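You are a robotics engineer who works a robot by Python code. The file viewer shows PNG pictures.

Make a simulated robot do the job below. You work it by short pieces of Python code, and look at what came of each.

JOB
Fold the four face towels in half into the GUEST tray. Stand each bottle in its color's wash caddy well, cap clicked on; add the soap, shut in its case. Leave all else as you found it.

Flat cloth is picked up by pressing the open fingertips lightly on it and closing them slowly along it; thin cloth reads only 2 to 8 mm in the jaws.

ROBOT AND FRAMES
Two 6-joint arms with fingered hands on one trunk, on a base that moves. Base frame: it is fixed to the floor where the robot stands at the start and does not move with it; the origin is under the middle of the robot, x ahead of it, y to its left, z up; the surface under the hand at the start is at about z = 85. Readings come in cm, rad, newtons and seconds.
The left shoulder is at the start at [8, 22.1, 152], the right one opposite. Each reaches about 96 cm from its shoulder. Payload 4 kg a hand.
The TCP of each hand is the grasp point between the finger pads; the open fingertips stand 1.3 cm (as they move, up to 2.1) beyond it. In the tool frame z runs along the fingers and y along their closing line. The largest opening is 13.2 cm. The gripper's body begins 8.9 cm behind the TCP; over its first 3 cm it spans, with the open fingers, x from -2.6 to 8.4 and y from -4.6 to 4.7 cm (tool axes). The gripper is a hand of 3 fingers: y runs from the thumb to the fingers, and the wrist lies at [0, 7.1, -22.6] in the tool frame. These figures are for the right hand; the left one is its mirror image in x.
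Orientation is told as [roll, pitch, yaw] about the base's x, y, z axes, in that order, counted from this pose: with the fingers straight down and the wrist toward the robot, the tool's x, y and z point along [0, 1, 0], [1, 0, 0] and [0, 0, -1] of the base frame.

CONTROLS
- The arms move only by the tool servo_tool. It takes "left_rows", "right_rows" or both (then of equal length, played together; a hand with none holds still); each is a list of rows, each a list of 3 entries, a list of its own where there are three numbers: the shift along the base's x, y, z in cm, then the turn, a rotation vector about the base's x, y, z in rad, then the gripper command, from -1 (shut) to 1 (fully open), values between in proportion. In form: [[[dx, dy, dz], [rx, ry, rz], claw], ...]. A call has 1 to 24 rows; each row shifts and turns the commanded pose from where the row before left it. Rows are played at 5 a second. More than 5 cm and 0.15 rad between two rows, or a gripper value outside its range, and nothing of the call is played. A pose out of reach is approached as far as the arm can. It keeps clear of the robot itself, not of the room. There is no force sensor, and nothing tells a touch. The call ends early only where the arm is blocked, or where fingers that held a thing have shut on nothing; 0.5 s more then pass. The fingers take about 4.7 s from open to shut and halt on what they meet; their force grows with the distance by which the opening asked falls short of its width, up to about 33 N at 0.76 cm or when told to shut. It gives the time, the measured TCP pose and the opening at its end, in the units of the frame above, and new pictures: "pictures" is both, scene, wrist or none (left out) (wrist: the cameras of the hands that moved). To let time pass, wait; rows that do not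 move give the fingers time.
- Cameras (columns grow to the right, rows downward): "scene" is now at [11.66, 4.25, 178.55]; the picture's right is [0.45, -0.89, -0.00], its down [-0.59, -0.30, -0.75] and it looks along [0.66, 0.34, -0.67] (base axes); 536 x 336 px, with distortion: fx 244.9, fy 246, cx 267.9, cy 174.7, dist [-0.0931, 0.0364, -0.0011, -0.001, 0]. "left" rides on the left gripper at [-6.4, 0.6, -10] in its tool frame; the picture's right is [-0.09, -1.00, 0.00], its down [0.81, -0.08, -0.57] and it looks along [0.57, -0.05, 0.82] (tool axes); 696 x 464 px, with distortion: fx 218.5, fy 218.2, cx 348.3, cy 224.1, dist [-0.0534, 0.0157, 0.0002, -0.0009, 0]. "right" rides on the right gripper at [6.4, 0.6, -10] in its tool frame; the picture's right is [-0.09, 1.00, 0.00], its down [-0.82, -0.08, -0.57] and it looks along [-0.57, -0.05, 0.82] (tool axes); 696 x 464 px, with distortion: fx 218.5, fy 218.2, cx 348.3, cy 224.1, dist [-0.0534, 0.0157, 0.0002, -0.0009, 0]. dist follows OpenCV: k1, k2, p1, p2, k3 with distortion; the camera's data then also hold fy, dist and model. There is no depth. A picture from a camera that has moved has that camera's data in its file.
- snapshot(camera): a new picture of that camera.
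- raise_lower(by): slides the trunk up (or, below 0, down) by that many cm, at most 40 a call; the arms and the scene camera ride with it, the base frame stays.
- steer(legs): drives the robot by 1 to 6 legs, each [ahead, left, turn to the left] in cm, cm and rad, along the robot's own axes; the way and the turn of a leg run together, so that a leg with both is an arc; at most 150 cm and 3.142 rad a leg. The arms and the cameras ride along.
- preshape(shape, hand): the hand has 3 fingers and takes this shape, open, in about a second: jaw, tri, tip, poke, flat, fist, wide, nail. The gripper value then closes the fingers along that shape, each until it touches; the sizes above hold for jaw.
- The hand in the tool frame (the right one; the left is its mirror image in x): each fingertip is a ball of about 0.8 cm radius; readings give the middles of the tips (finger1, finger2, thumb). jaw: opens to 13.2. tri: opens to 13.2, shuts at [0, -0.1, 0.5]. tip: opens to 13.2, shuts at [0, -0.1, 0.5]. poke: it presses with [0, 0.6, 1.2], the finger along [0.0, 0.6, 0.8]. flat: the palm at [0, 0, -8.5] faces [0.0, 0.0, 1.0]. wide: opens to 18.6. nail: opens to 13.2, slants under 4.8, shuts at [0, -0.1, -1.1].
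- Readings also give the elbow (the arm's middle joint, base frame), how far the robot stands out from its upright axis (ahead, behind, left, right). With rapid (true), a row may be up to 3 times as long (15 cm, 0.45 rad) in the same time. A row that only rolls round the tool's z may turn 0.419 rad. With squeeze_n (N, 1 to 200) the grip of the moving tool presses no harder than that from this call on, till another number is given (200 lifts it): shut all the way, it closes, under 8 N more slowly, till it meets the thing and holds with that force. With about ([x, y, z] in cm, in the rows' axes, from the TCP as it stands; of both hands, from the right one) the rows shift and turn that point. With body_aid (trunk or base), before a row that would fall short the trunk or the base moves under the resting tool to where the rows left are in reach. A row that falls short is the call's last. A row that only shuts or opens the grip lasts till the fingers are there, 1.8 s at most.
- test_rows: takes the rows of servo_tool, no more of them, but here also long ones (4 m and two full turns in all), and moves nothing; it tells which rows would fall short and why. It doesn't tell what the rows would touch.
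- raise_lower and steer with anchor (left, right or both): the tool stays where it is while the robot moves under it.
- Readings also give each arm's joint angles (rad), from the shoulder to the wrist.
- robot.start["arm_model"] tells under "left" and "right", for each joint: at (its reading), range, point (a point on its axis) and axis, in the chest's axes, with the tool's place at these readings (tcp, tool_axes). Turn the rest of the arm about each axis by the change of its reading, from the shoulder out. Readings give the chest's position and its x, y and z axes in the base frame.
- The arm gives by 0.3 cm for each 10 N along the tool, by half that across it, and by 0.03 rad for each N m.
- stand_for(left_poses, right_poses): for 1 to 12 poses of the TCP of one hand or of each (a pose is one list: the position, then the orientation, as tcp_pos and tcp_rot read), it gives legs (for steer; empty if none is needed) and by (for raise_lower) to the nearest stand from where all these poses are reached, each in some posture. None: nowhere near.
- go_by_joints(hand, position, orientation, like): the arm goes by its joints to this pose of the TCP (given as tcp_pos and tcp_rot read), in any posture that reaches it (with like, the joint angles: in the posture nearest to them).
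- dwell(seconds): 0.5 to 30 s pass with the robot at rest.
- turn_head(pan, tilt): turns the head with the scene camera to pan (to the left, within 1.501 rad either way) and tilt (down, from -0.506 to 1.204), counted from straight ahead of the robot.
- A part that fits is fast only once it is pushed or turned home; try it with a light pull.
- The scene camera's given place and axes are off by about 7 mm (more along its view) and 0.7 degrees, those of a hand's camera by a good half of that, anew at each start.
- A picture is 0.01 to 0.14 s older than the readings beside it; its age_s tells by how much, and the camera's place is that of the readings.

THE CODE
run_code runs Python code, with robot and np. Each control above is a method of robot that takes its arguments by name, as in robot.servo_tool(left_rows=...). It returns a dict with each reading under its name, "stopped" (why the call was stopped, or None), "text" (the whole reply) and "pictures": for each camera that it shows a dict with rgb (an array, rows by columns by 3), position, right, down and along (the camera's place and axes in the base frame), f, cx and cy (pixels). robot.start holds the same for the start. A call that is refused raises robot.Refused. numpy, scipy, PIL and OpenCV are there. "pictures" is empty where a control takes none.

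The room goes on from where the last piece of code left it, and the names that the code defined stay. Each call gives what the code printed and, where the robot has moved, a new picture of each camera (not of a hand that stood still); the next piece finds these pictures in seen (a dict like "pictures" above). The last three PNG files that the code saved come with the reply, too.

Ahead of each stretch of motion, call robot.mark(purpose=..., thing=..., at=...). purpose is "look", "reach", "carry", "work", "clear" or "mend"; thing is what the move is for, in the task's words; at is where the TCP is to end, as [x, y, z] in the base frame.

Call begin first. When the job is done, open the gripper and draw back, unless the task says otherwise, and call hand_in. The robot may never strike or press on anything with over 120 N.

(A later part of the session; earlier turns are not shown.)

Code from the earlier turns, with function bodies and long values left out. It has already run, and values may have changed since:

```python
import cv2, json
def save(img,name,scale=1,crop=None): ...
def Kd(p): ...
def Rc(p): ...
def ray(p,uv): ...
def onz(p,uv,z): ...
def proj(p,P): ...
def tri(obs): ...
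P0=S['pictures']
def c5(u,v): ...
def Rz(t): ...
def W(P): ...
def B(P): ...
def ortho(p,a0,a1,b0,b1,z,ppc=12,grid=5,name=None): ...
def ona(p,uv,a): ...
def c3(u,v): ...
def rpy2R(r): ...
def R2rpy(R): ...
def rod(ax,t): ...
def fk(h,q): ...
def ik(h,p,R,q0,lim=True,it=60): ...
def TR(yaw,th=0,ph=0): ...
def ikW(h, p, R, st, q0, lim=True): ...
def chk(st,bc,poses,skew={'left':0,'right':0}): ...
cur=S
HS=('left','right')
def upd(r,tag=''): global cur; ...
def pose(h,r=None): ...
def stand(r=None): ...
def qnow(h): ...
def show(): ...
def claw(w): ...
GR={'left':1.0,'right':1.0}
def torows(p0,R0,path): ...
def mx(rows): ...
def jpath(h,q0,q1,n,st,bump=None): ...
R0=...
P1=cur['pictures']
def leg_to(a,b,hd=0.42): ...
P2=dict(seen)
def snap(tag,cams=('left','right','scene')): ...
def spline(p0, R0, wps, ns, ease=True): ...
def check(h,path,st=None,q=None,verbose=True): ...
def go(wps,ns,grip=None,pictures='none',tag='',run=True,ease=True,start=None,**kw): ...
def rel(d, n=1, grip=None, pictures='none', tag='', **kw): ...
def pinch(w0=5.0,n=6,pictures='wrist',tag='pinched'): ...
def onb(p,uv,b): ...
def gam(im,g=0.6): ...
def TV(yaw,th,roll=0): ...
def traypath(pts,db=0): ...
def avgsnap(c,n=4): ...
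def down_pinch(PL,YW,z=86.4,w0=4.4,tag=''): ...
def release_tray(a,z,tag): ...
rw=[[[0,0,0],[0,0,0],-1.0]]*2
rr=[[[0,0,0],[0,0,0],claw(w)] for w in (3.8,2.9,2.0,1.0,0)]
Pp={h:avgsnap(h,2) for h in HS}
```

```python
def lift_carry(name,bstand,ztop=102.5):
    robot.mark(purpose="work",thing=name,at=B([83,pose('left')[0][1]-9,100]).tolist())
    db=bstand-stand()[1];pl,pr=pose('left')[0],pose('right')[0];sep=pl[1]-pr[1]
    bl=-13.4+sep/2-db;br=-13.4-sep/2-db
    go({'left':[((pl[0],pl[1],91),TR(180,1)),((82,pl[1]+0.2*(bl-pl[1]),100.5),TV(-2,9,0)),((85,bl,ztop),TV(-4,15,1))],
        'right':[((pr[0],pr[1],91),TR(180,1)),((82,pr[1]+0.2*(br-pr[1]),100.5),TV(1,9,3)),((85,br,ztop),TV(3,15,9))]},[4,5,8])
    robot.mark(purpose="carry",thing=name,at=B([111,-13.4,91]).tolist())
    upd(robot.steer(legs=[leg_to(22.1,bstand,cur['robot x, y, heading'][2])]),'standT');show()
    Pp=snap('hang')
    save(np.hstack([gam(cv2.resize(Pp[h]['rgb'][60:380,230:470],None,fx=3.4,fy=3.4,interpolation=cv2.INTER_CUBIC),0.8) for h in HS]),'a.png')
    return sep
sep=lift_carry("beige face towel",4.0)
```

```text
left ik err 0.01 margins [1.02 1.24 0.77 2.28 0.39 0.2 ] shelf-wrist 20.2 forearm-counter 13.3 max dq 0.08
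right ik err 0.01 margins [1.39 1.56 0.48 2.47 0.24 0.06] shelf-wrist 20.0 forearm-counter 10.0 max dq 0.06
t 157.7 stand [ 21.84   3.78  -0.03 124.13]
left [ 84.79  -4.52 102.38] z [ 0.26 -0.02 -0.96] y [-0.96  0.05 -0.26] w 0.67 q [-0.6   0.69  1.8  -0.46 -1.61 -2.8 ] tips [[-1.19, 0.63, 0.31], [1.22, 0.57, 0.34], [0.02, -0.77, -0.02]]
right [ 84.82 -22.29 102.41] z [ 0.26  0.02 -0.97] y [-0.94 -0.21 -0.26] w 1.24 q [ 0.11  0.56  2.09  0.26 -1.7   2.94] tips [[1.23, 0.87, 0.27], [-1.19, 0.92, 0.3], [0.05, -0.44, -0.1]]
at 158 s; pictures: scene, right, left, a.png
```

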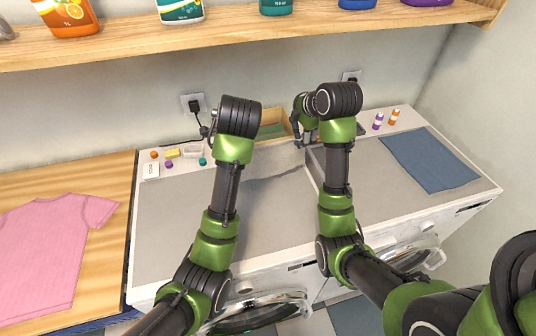

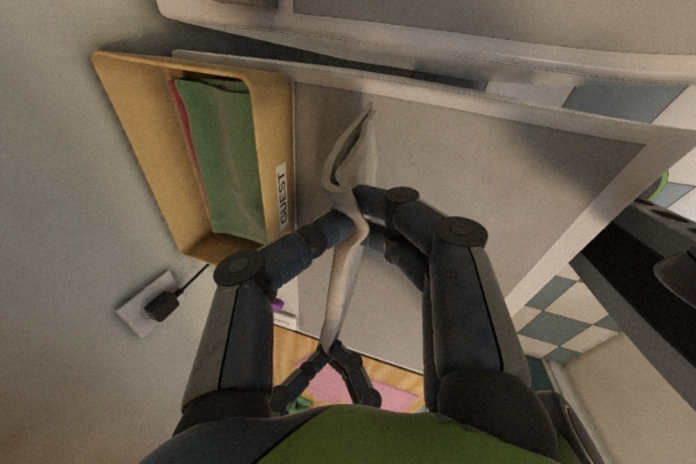

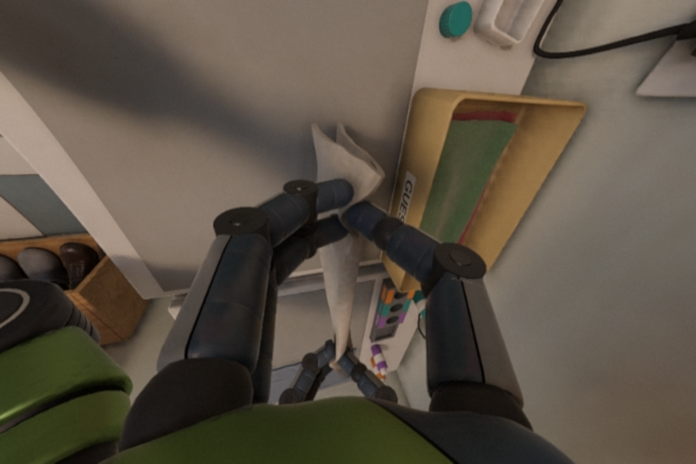

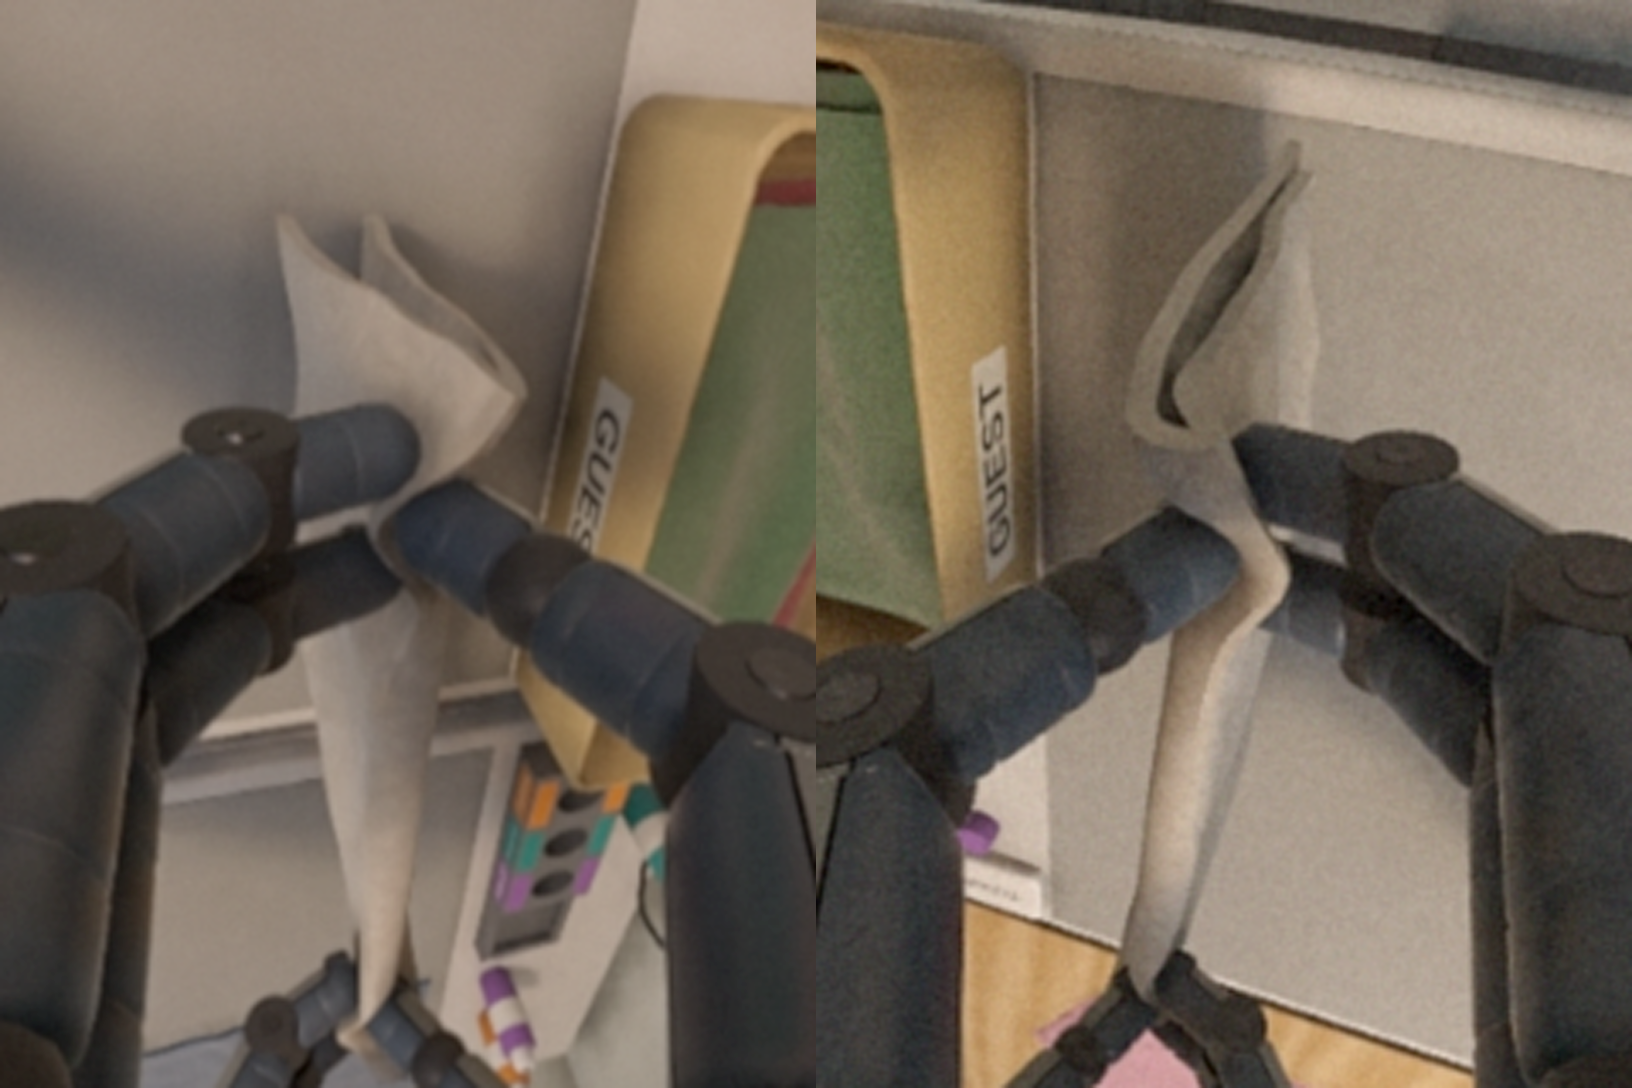

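```python
TB={'left':-4.4,'right':-22.2};TT={'left':(-8,2),'right':(2,9)}
go(traypath([(91,100.5,21),(98,97.7,28),(104,94.8,32),(108.2,92.4,35),(111.0,90.9,36)]),[3,4,4,4,5],pictures='both',tag='laidB');show()
Pd={h:avgsnap(h,3) for h in HS}
a=np.hstack([gam(ortho(Pd[h],94,118,-30,4,88.3,24,5)) for h in HS]);save(a,'a.png')
```

```text
left ik err 0.01 margins [1.29 1.2  0.67 2.14 0.45 0.19] shelf-wrist 16.6 forearm-counter 13.1 max dq 0.10
right ik err 0.00 margins [1.77 1.39 0.52 2.44 0.35 0.06] shelf-wrist 16.5 forearm-counter 10.2 max dq 0.11
t 163.1 stand [ 21.84   3.78  -0.03 124.13]
left [111.04  -4.37  90.92] z [ 0.58 -0.09 -0.81] y [-0.81  0.08 -0.59] w 0.67 q [-0.4   0.94  0.74 -0.71 -0.47 -2.39] tips [[-1.19, 0.63, 0.31], [1.22, 0.57, 0.34], [0.02, -0.77, -0.02]]
right [111.04 -22.13  90.9 ] z [ 0.59  0.02 -0.81] y [-0.79 -0.18 -0.58] w 1.2 q [ 0.06  0.76  1.1   0.41 -0.57  2.63] tips [[1.23, 0.87, 0.27], [-1.22, 0.79, 0.24], [0.05, -0.44, -0.1]]
at 163 s; pictures: scene, right, left, a.png
```

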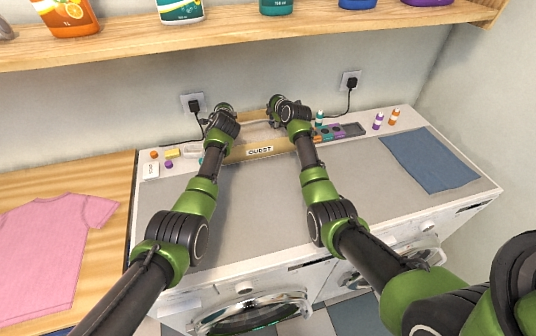

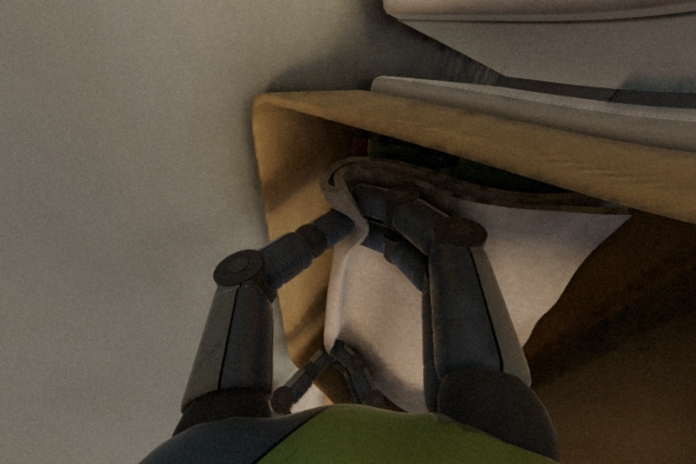

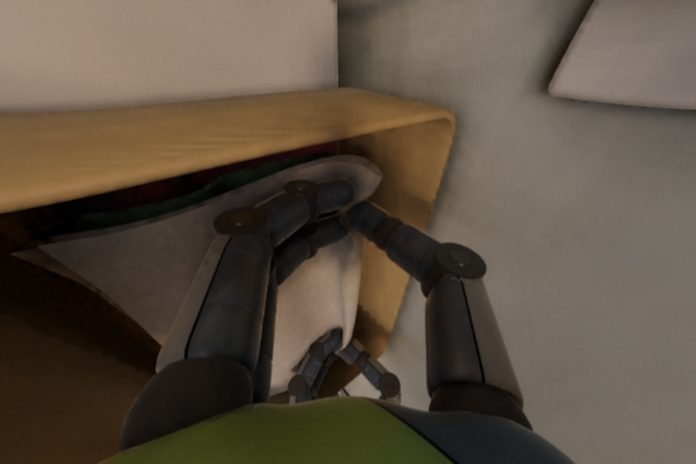

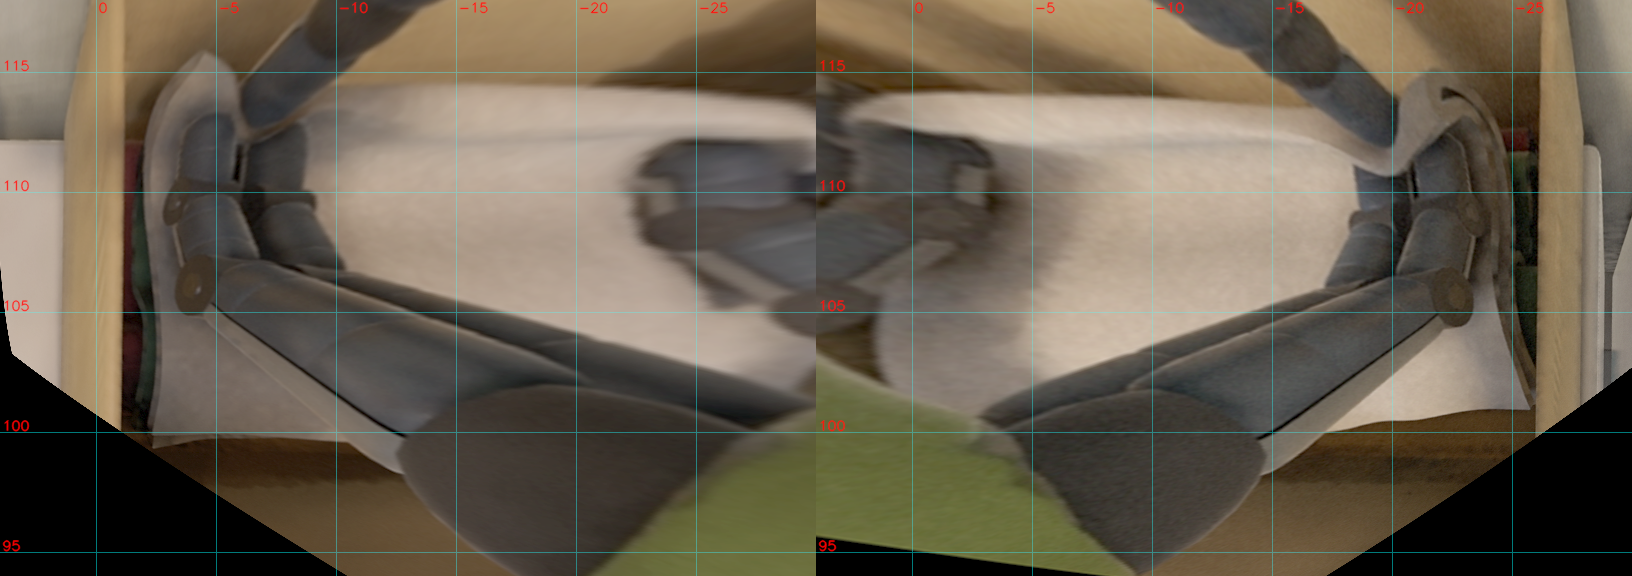

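```python
robot.mark(purpose="clear",thing="beige face towel",at=B([97,-13.4,101]).tolist())
Pd=release_tray(111.0,90.9,'outB')
ortho(P2['left'],-30,60,-110,0,0,8,10,'o1.png')
```

```text
left ik err 0.00 margins [1.4  1.2  0.67 2.15 0.72 0.18] shelf-wrist 10.8 forearm-counter 17.4 max dq 0.17
right ik err 0.01 margins [1.8  1.39 0.92 2.45 0.62 0.1 ] shelf-wrist 10.8 forearm-counter 13.7 max dq 0.17
t 167.5 stand [ 21.84   3.78  -0.03 124.13]
left [ 96.89  -4.37 101.  ] z [ 0.3  -0.04 -0.95] y [-0.95  0.09 -0.31] w 4.37 q [-0.47  0.84  1.41 -0.35 -1.29 -2.81] tips [[-1.21, 3.0, 0.58], [1.2, 2.97, 0.57], [0.03, -3.07, 0.43]]
right [ 96.93 -22.27 101.04] z [ 0.31  0.01 -0.95] y [-0.93 -0.19 -0.31] w 4.26 q [ 0.07  0.71  1.68  0.22 -1.39  2.9 ] tips [[1.16, 3.01, 0.6], [-1.13, 2.98, 0.5], [0.07, -3.13, 0.37]]
at 168 s; pictures: scene, right, left, a.png, b.png, o1.png
```

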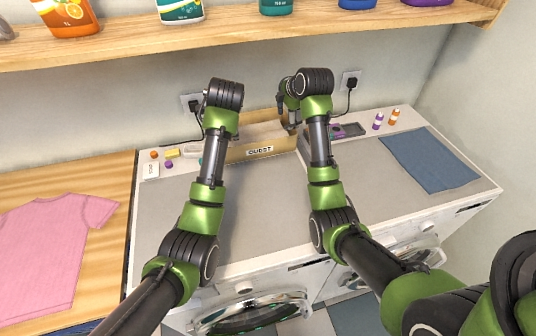

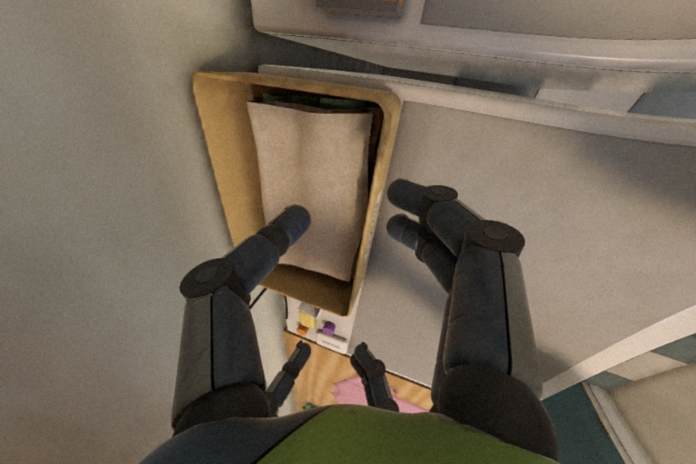

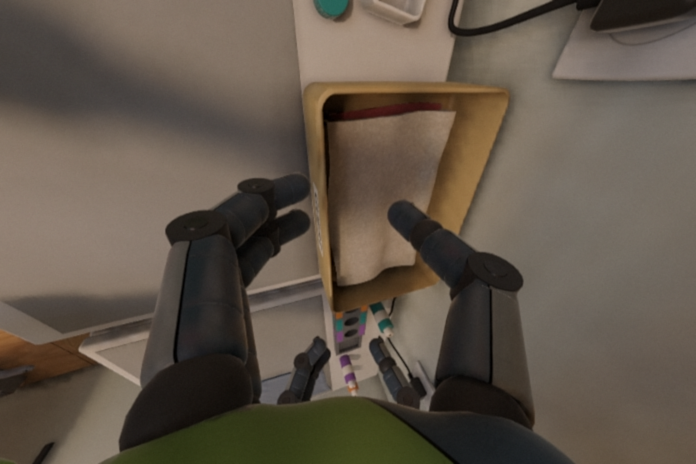

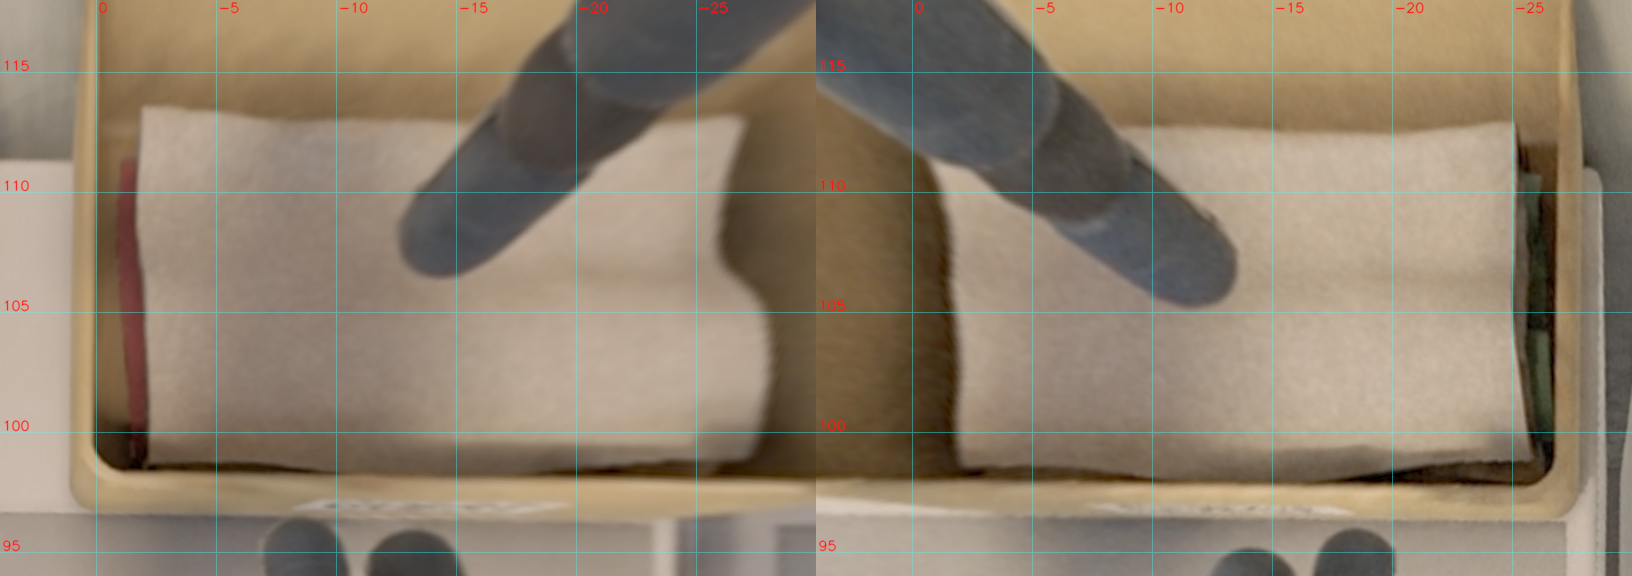

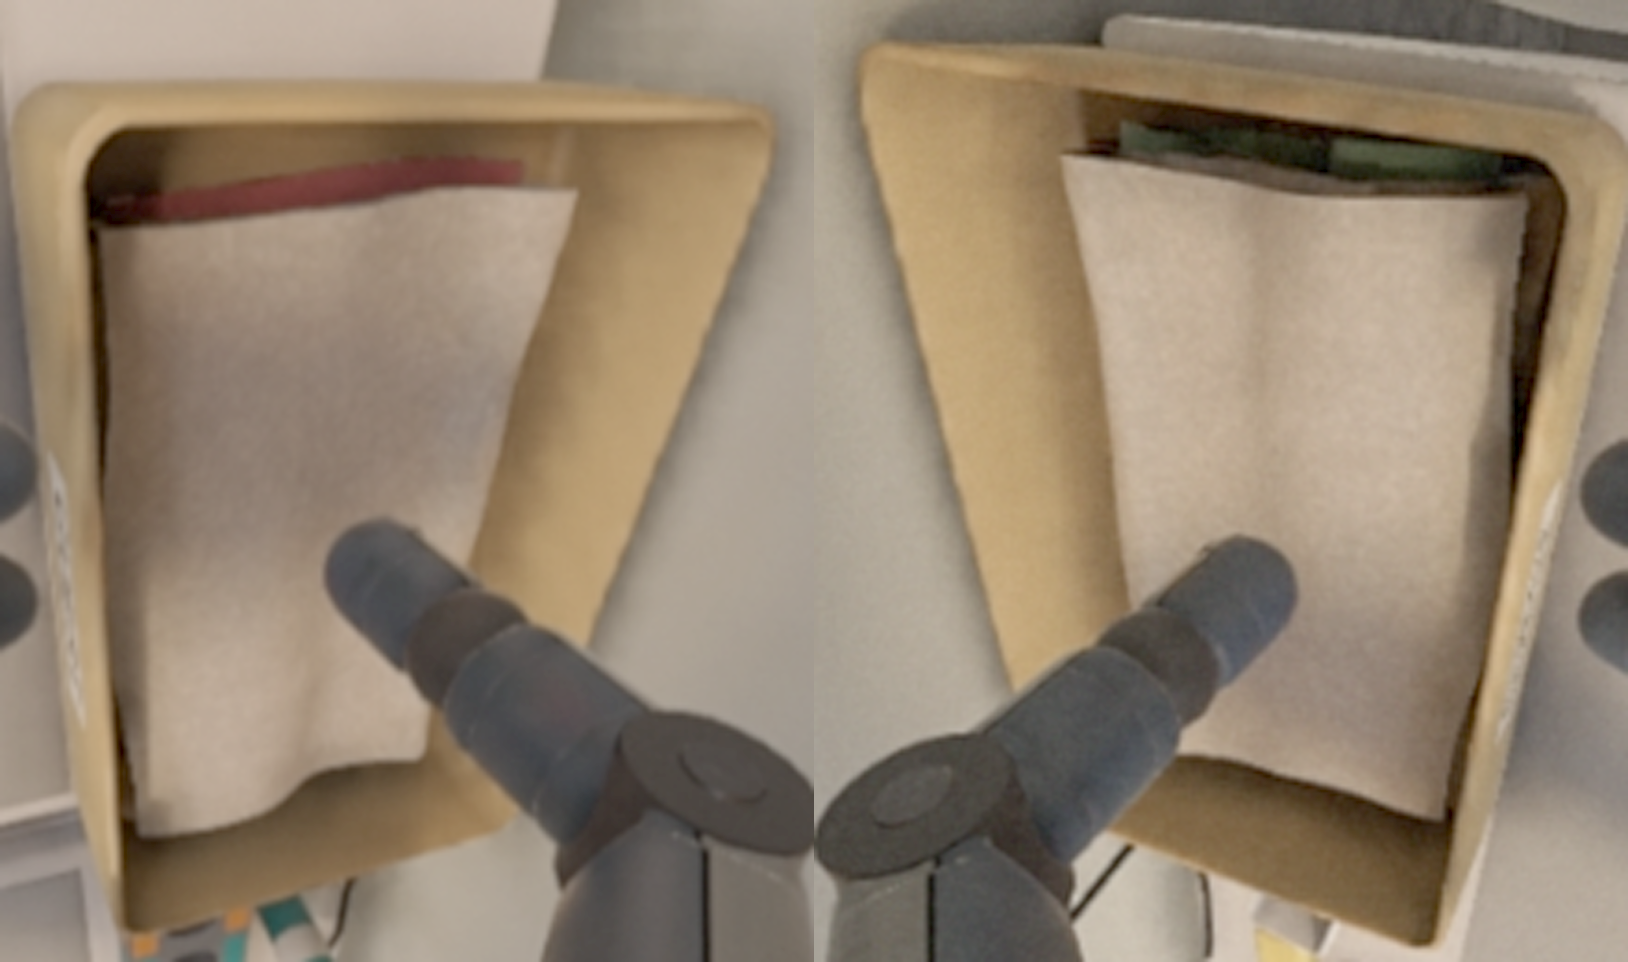

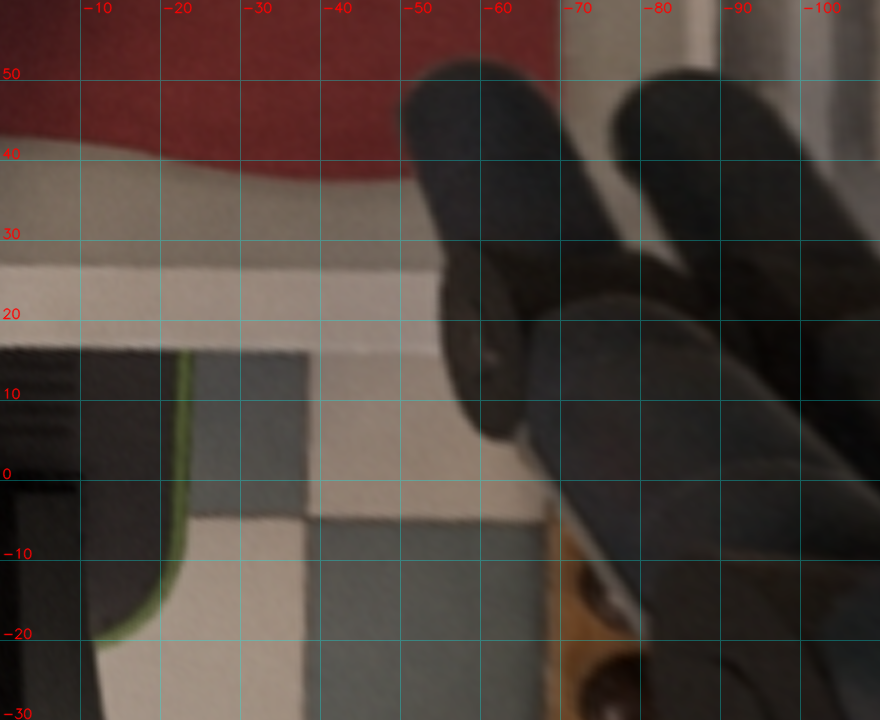

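```python
save(np.hstack([gam(cv2.resize(P1['left']['rgb'][170:410,60:360],None,fx=2.8,fy=2.8,interpolation=cv2.INTER_CUBIC)),gam(cv2.resize(P2['left']['rgb'][170:410,0:300],None,fx=2.8,fy=2.8,interpolation=cv2.INTER_CUBIC))]),'a.png')
X,e=tri([(P1['left'],(264,342)),(P2['left'],(113,353))]);print('green box',W(X),e)
X,e=tri([(P1['left'],(306,302)),(R0,(344,366))]);print('bar end',W(X),e)
X,e=tri([(P1['left'],(320,218)),(R0,(320,222.7))]);print('rack corner',W(X),e)
X,e=tri([(P1['left'],(314,265)),(R0,(345,316))]);print('rack back top',W(X),e)
```

```text
green box [  5.74 -75.42  96.52] [array([-1.5, -0.9]), array([1.3, 1. ])]
Traceback (most recent call last):
  File "code59", line 4, in <module>
    X,e=tri([(P1['left'],(306,302)),(R0,(344,366))]);print('bar end',W(X),e)
        ~~~^^^^^^^^^^^^^^^^^^^^^^^^^^^^^^^^^^^^^^^^^
  File "code2", line 30, in tri
    v=ray(p,[uv])[0];M=np.eye(3)-np.outer(v,v);A+=M;b+=M@np.array(p['position'])
      ~~~^^^^^^^^
  File "code2", line 9, in ray
    K,d=Kd(p)
        ~~^^^
  File "code2", line 4, in Kd
    return np.array([[p['f'],0,p['cx']],[0,p.get('fy',p['f']),p['cy']],[0,0,1.]]), np.array(p.get('dist',np.zeros(5)),float)
                      ~^^^^^
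IndexError: only integers, slices (`:`), ellipsis (`...`), numpy.newaxis (`None`) and integer or boolean arrays are valid indices
at 168 s; pictures: a.png
```

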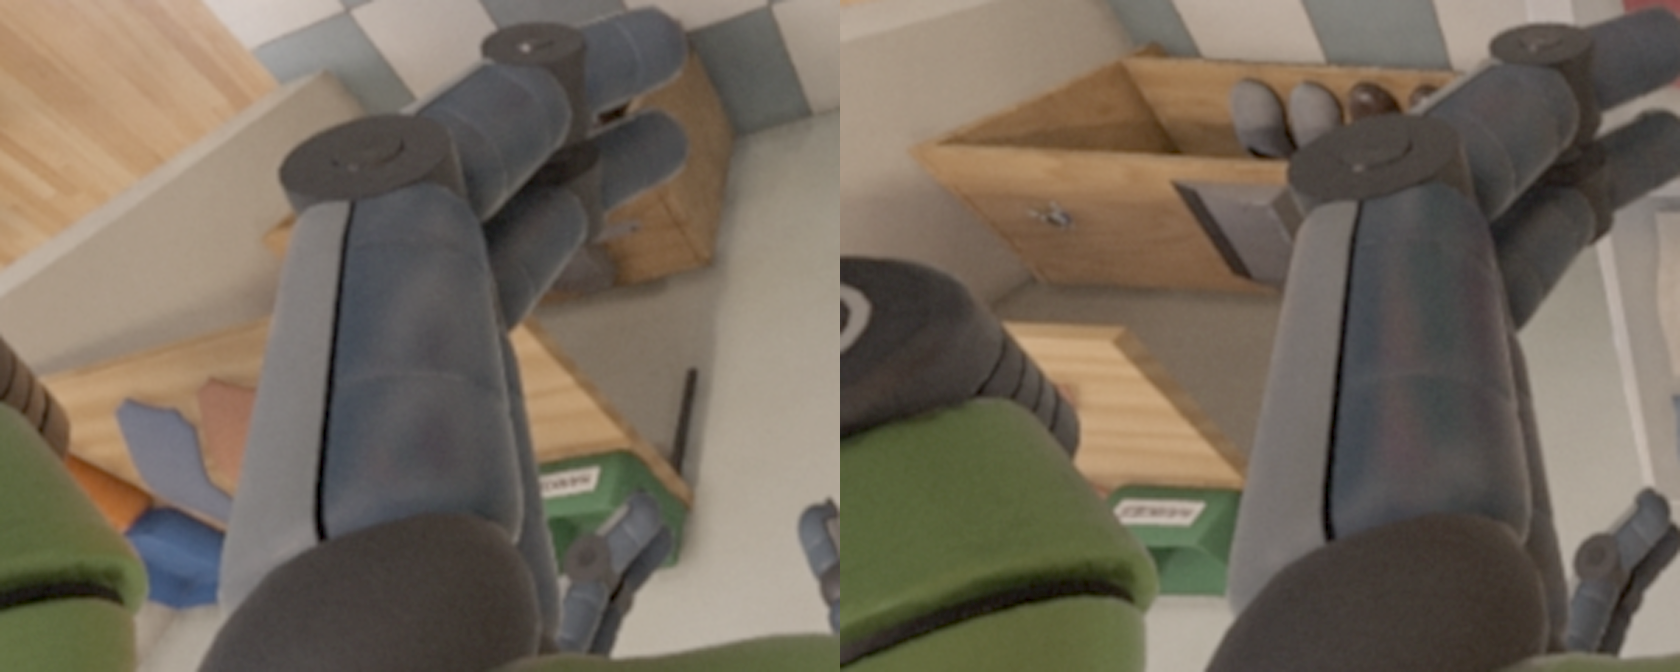

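```python
for z in (80,85,90,95):
    print(z,'P2',W(onz(P2['left'],[(99.3,287.1),(143,342),(60,286)],z)).round(1).tolist(),'P1',W(onz(P1['left'],[(247,285),(306,347),(155,285),(80,305)],z)).round(1).tolist())
X,e=tri([(P1['left'],(306,302)),(P0['right'],(344,366))]);print('bar end',W(X),e)
X,e=tri([(P1['left'],(314,265)),(P0['right'],(345,316))]);print('rack back top',W(X),e)
ortho(P1['left'],-60,60,-110,0,88,8,10,'o1.png');ortho(P2['left'],-60,60,-110,0,88,8,10,'o2.png')
save(gam(cv2.resize(P0['right']['rgb'][300:464,40:400],None,fx=4,fy=4,interpolation=cv2.INTER_CUBIC)),'a.png')
```

```text
80 P2 [[-7.3, -63.3, 80.0], [-11.7, -103.0, 80.0], [-20.7, -63.5, 80.0]] P1 [[-1.7, -68.0, 80.0], [-1.9, -113.5, 80.0], [-33.0, -57.9, 80.0], [-71.2, -57.5, 80.0]]
85 P2 [[1.7, -56.4, 85.0], [-2.2, -91.9, 85.0], [-10.4, -56.6, 85.0]] P1 [[3.7, -63.4, 85.0], [3.6, -104.1, 85.0], [-24.3, -54.3, 85.0], [-58.4, -54.0, 85.0]]
90 P2 [[10.7, -49.5, 90.0], [7.2, -80.8, 90.0], [0.0, -49.7, 90.0]] P1 [[9.2, -58.8, 90.0], [9.1, -94.7, 90.0], [-15.5, -50.8, 90.0], [-45.6, -50.5, 90.0]]
95 P2 [[19.6, -42.7, 95.0], [16.6, -69.8, 95.0], [10.4, -42.7, 95.0]] P1 [[14.7, -54.2, 95.0], [14.6, -85.3, 95.0], [-6.8, -47.2, 95.0], [-32.8, -47.0, 95.0]]
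bar end [  3.88 -99.07  67.1 ] [array([1.8, 0.1]), array([-1.9,  0.2])]
rack back top [   2.55 -101.91   40.74] [array([1.1, 0.1]), array([-1.1,  0.1])]
at 168 s; pictures: o1.png, o2.png, a.png
```

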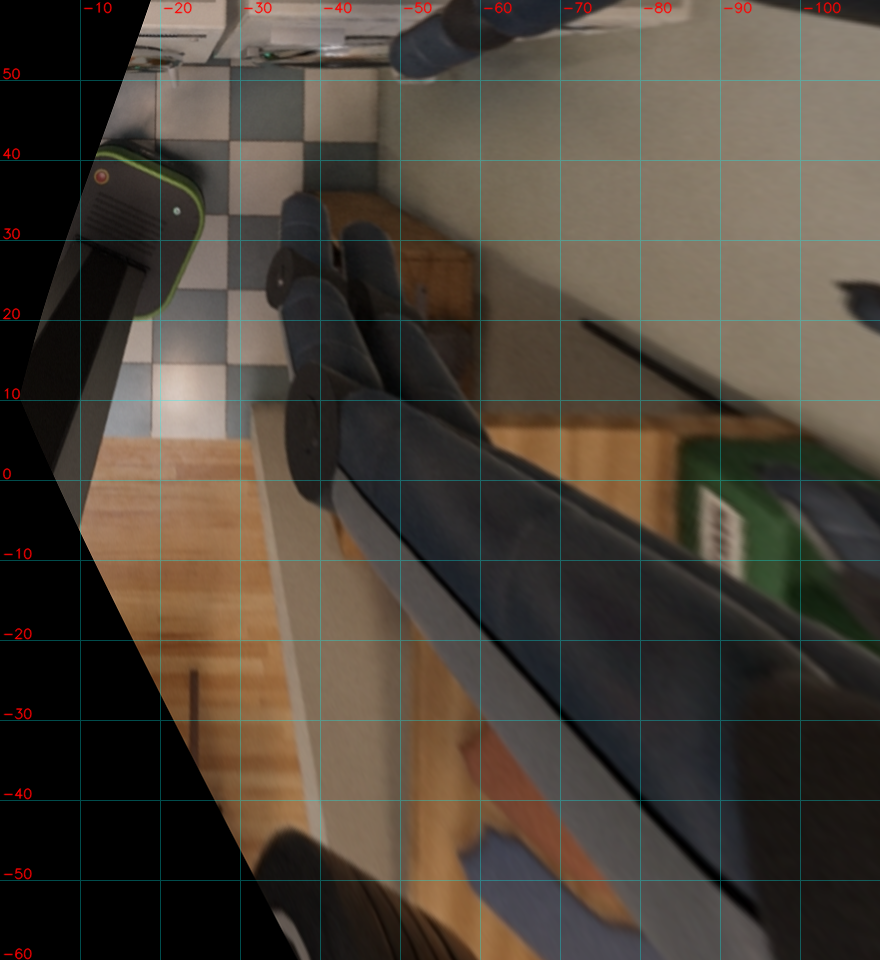

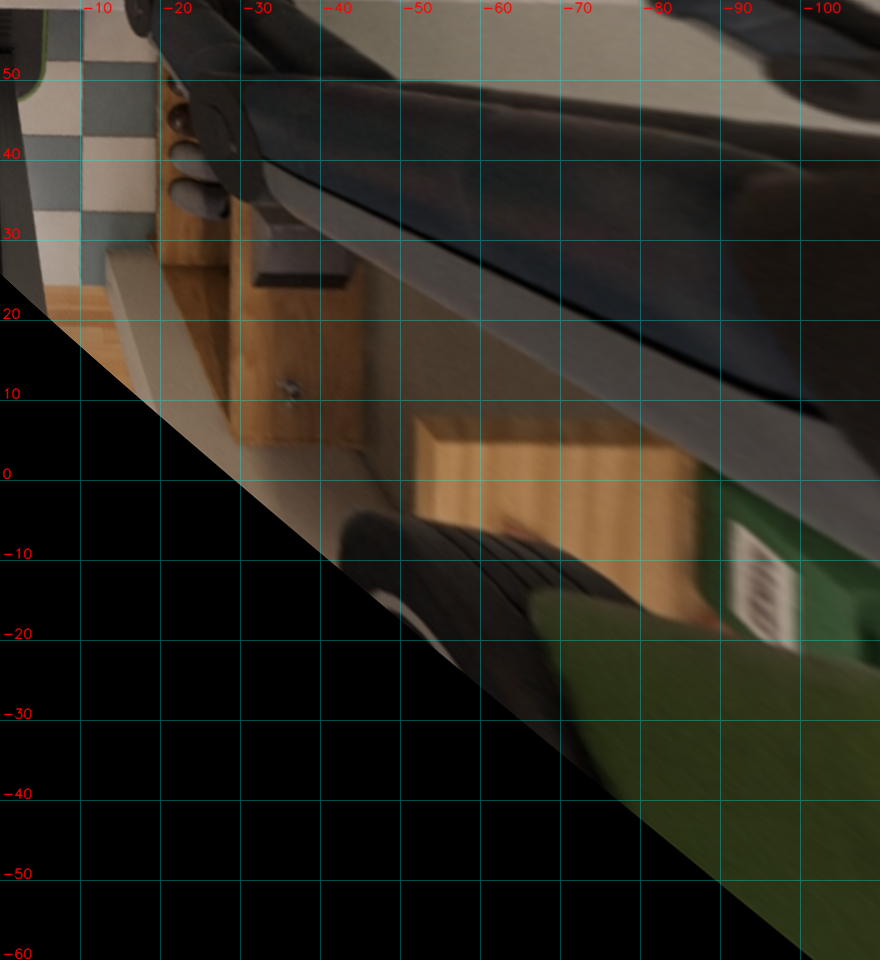

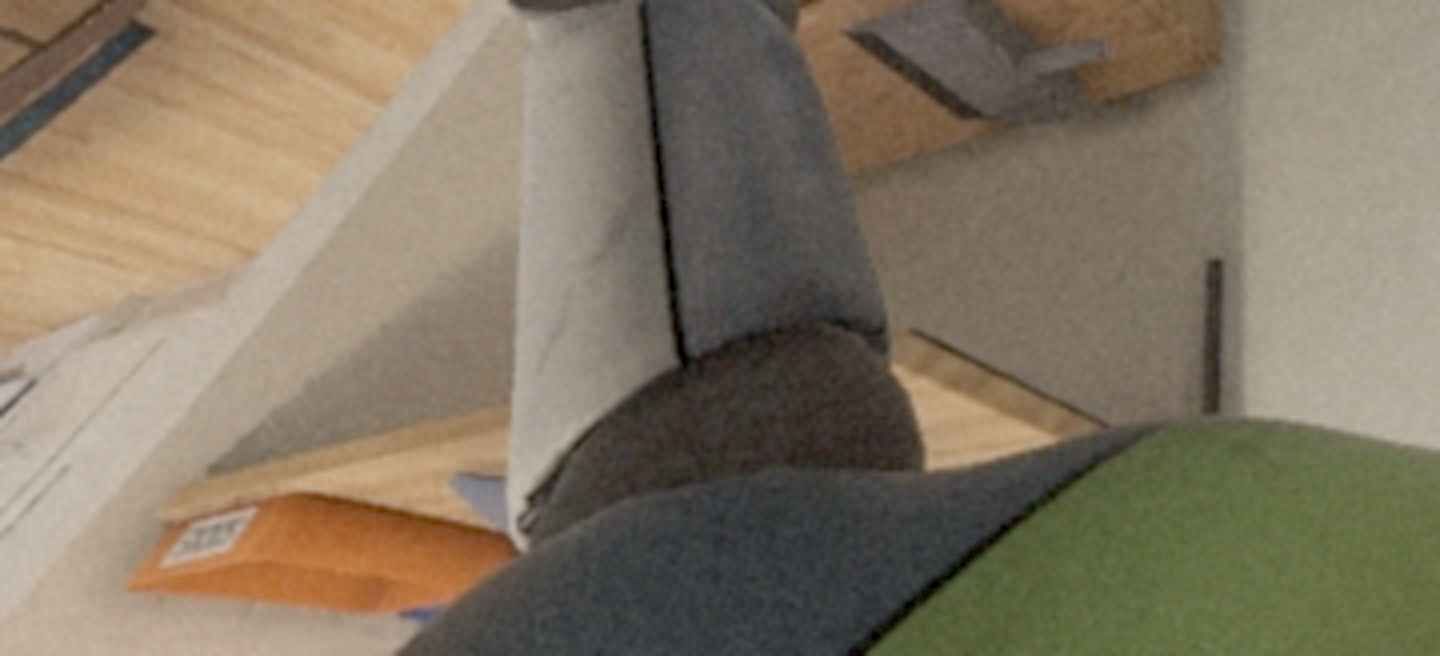

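```python
robot.mark(purpose="reach",thing="blue face towel",at=B([79.5,-74,86.5]).tolist())
db=-35.3-stand()[1]
go({'left':[((88,-12.5,98),TR(178,7)),((79.5,-65.1-db,92),TR(180,0))],'right':[((88,-30.5,98),TR(185,7)),((79.6,-83.0-db,92),TR(180,0))]},[5,7],grip={h:claw(4.6) for h in HS})
upd(robot.steer(legs=[leg_to(22.2,-35.3,cur['robot x, y, heading'][2])]),'standBl');show()
Pg=snap('blue',HS)
a=np.hstack([gam(ortho(Pg[h],60,102,-92,-57,85.45,22,5),0.8) for h in HS]);save(a,'a.png')
```

```text
left ik err 0.01 margins [1.   1.19 0.93 2.34 0.48 0.2 ] shelf-wrist 11.3 forearm-counter 17.4 max dq 0.07
right ik err 0.01 margins [1.36 1.45 0.74 2.53 0.3  0.08] shelf-wrist 11.2 forearm-counter 10.9 max dq 0.07
t 173.7 stand [ 23.08 -35.37  -0.03 124.12]
left [ 79.88 -65.38  91.98] z [-0. -0. -1.] y [-1.    0.01  0.  ] w 4.56 q [-0.87  0.96  0.98 -0.53 -1.47 -2.32] tips [[-1.18, 3.08, 0.48], [1.16, 3.1, 0.52], [-0.01, -3.18, 0.37]]
right [ 79.89 -83.18  91.93] z [-0.  0. -1.] y [-1.  0.  0.] w 4.43 q [ 0.51  0.54  1.8   0.34 -1.7   2.76] tips [[1.16, 3.12, 0.66], [-1.22, 3.08, 0.54], [-0.06, -3.19, 0.37]]
at 174 s; pictures: scene, right, left, a.png
```

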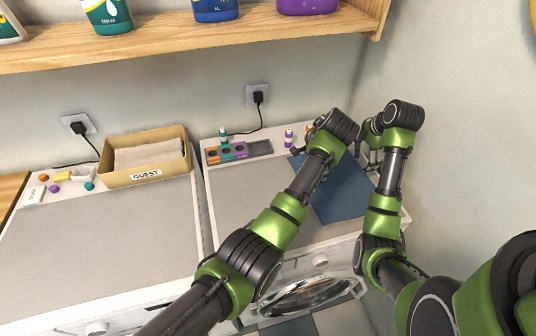

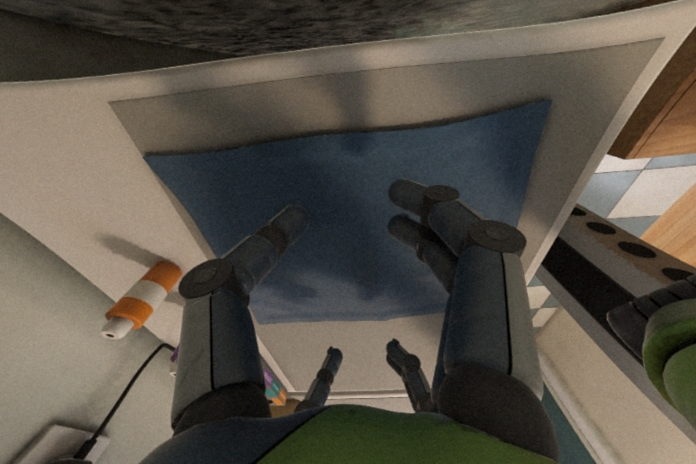

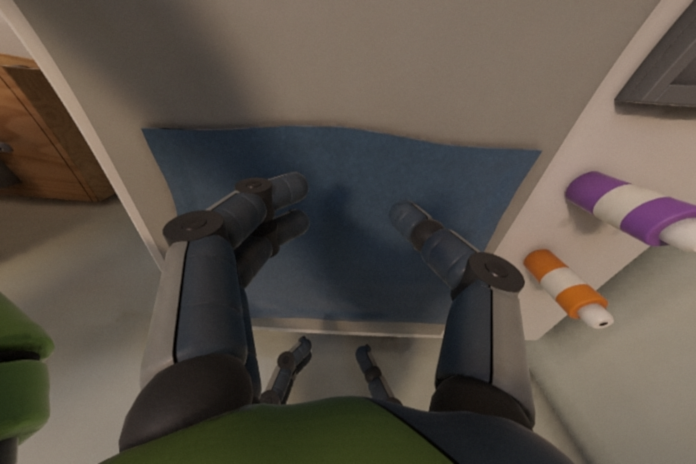

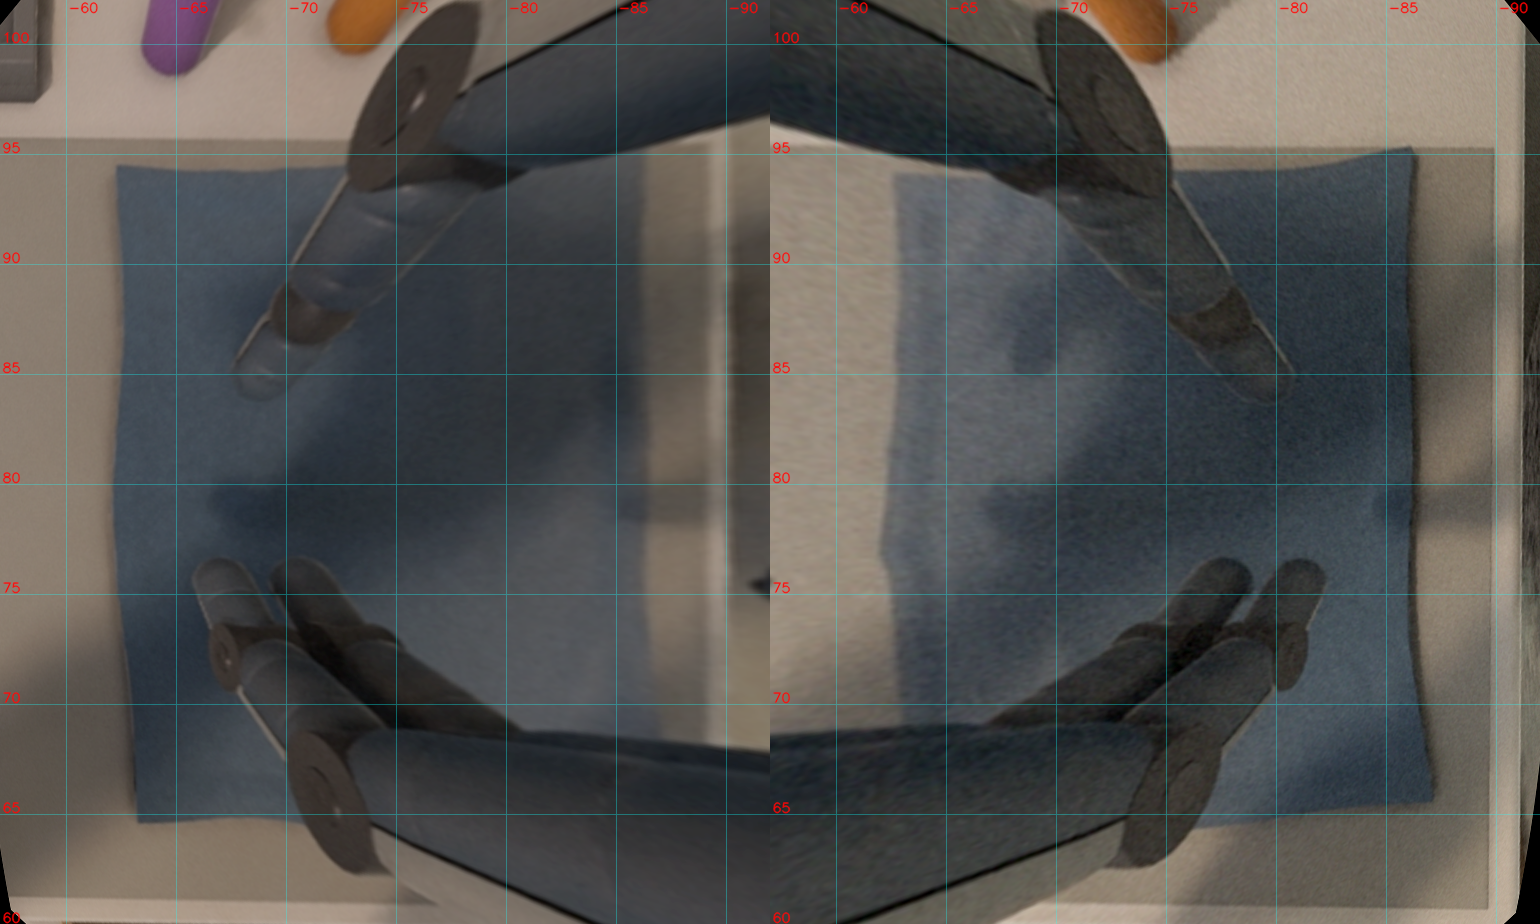

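```python
PL={'left':(79.55,-65.3),'right':(80.25,-83.1)};YW={'left':181,'right':182}
Pp=down_pinch(PL,YW,z=86.53,w0=4.6,tag='pinchBl')
save(np.hstack([gam(ortho(Pp[h],60,102,-92,-57,85.45,22,5),0.7) for h in HS]),'b.png')
```

```text
left ik err 0.01 margins [0.99 1.22 0.89 2.33 0.53 0.69] shelf-wrist 23.3 forearm-counter 19.8 max dq 0.03
right ik err 0.01 margins [1.35 1.62 0.76 2.51 0.3  0.26] shelf-wrist 23.1 forearm-counter 10.7 max dq 0.03
touch z [np.float64(86.75), np.float64(86.85)]
t 177.8 stand [ 23.08 -35.38  -0.03 124.13]
left [ 79.5  -65.29  86.56] z [-0.02 -0.   -1.  ] y [-1.   -0.02  0.02] w 1.45 q [-0.87  0.93  0.89 -0.53 -1.39 -2.24] tips [[-1.23, 0.91, 0.19], [1.19, 0.83, 0.24], [0.03, -0.62, -0.14]]
right [ 80.23 -83.05  86.67] z [-0.02 -0.   -1.  ] y [-1.   -0.04  0.02] w 0.59 q [ 0.51  0.47  1.73  0.35 -1.59  2.69] tips [[1.19, 0.31, 0.09], [-1.23, 0.4, 0.13], [-0.02, -0.1, -0.18]]
at 178 s; pictures: scene, right, left, a.png, b.png
```

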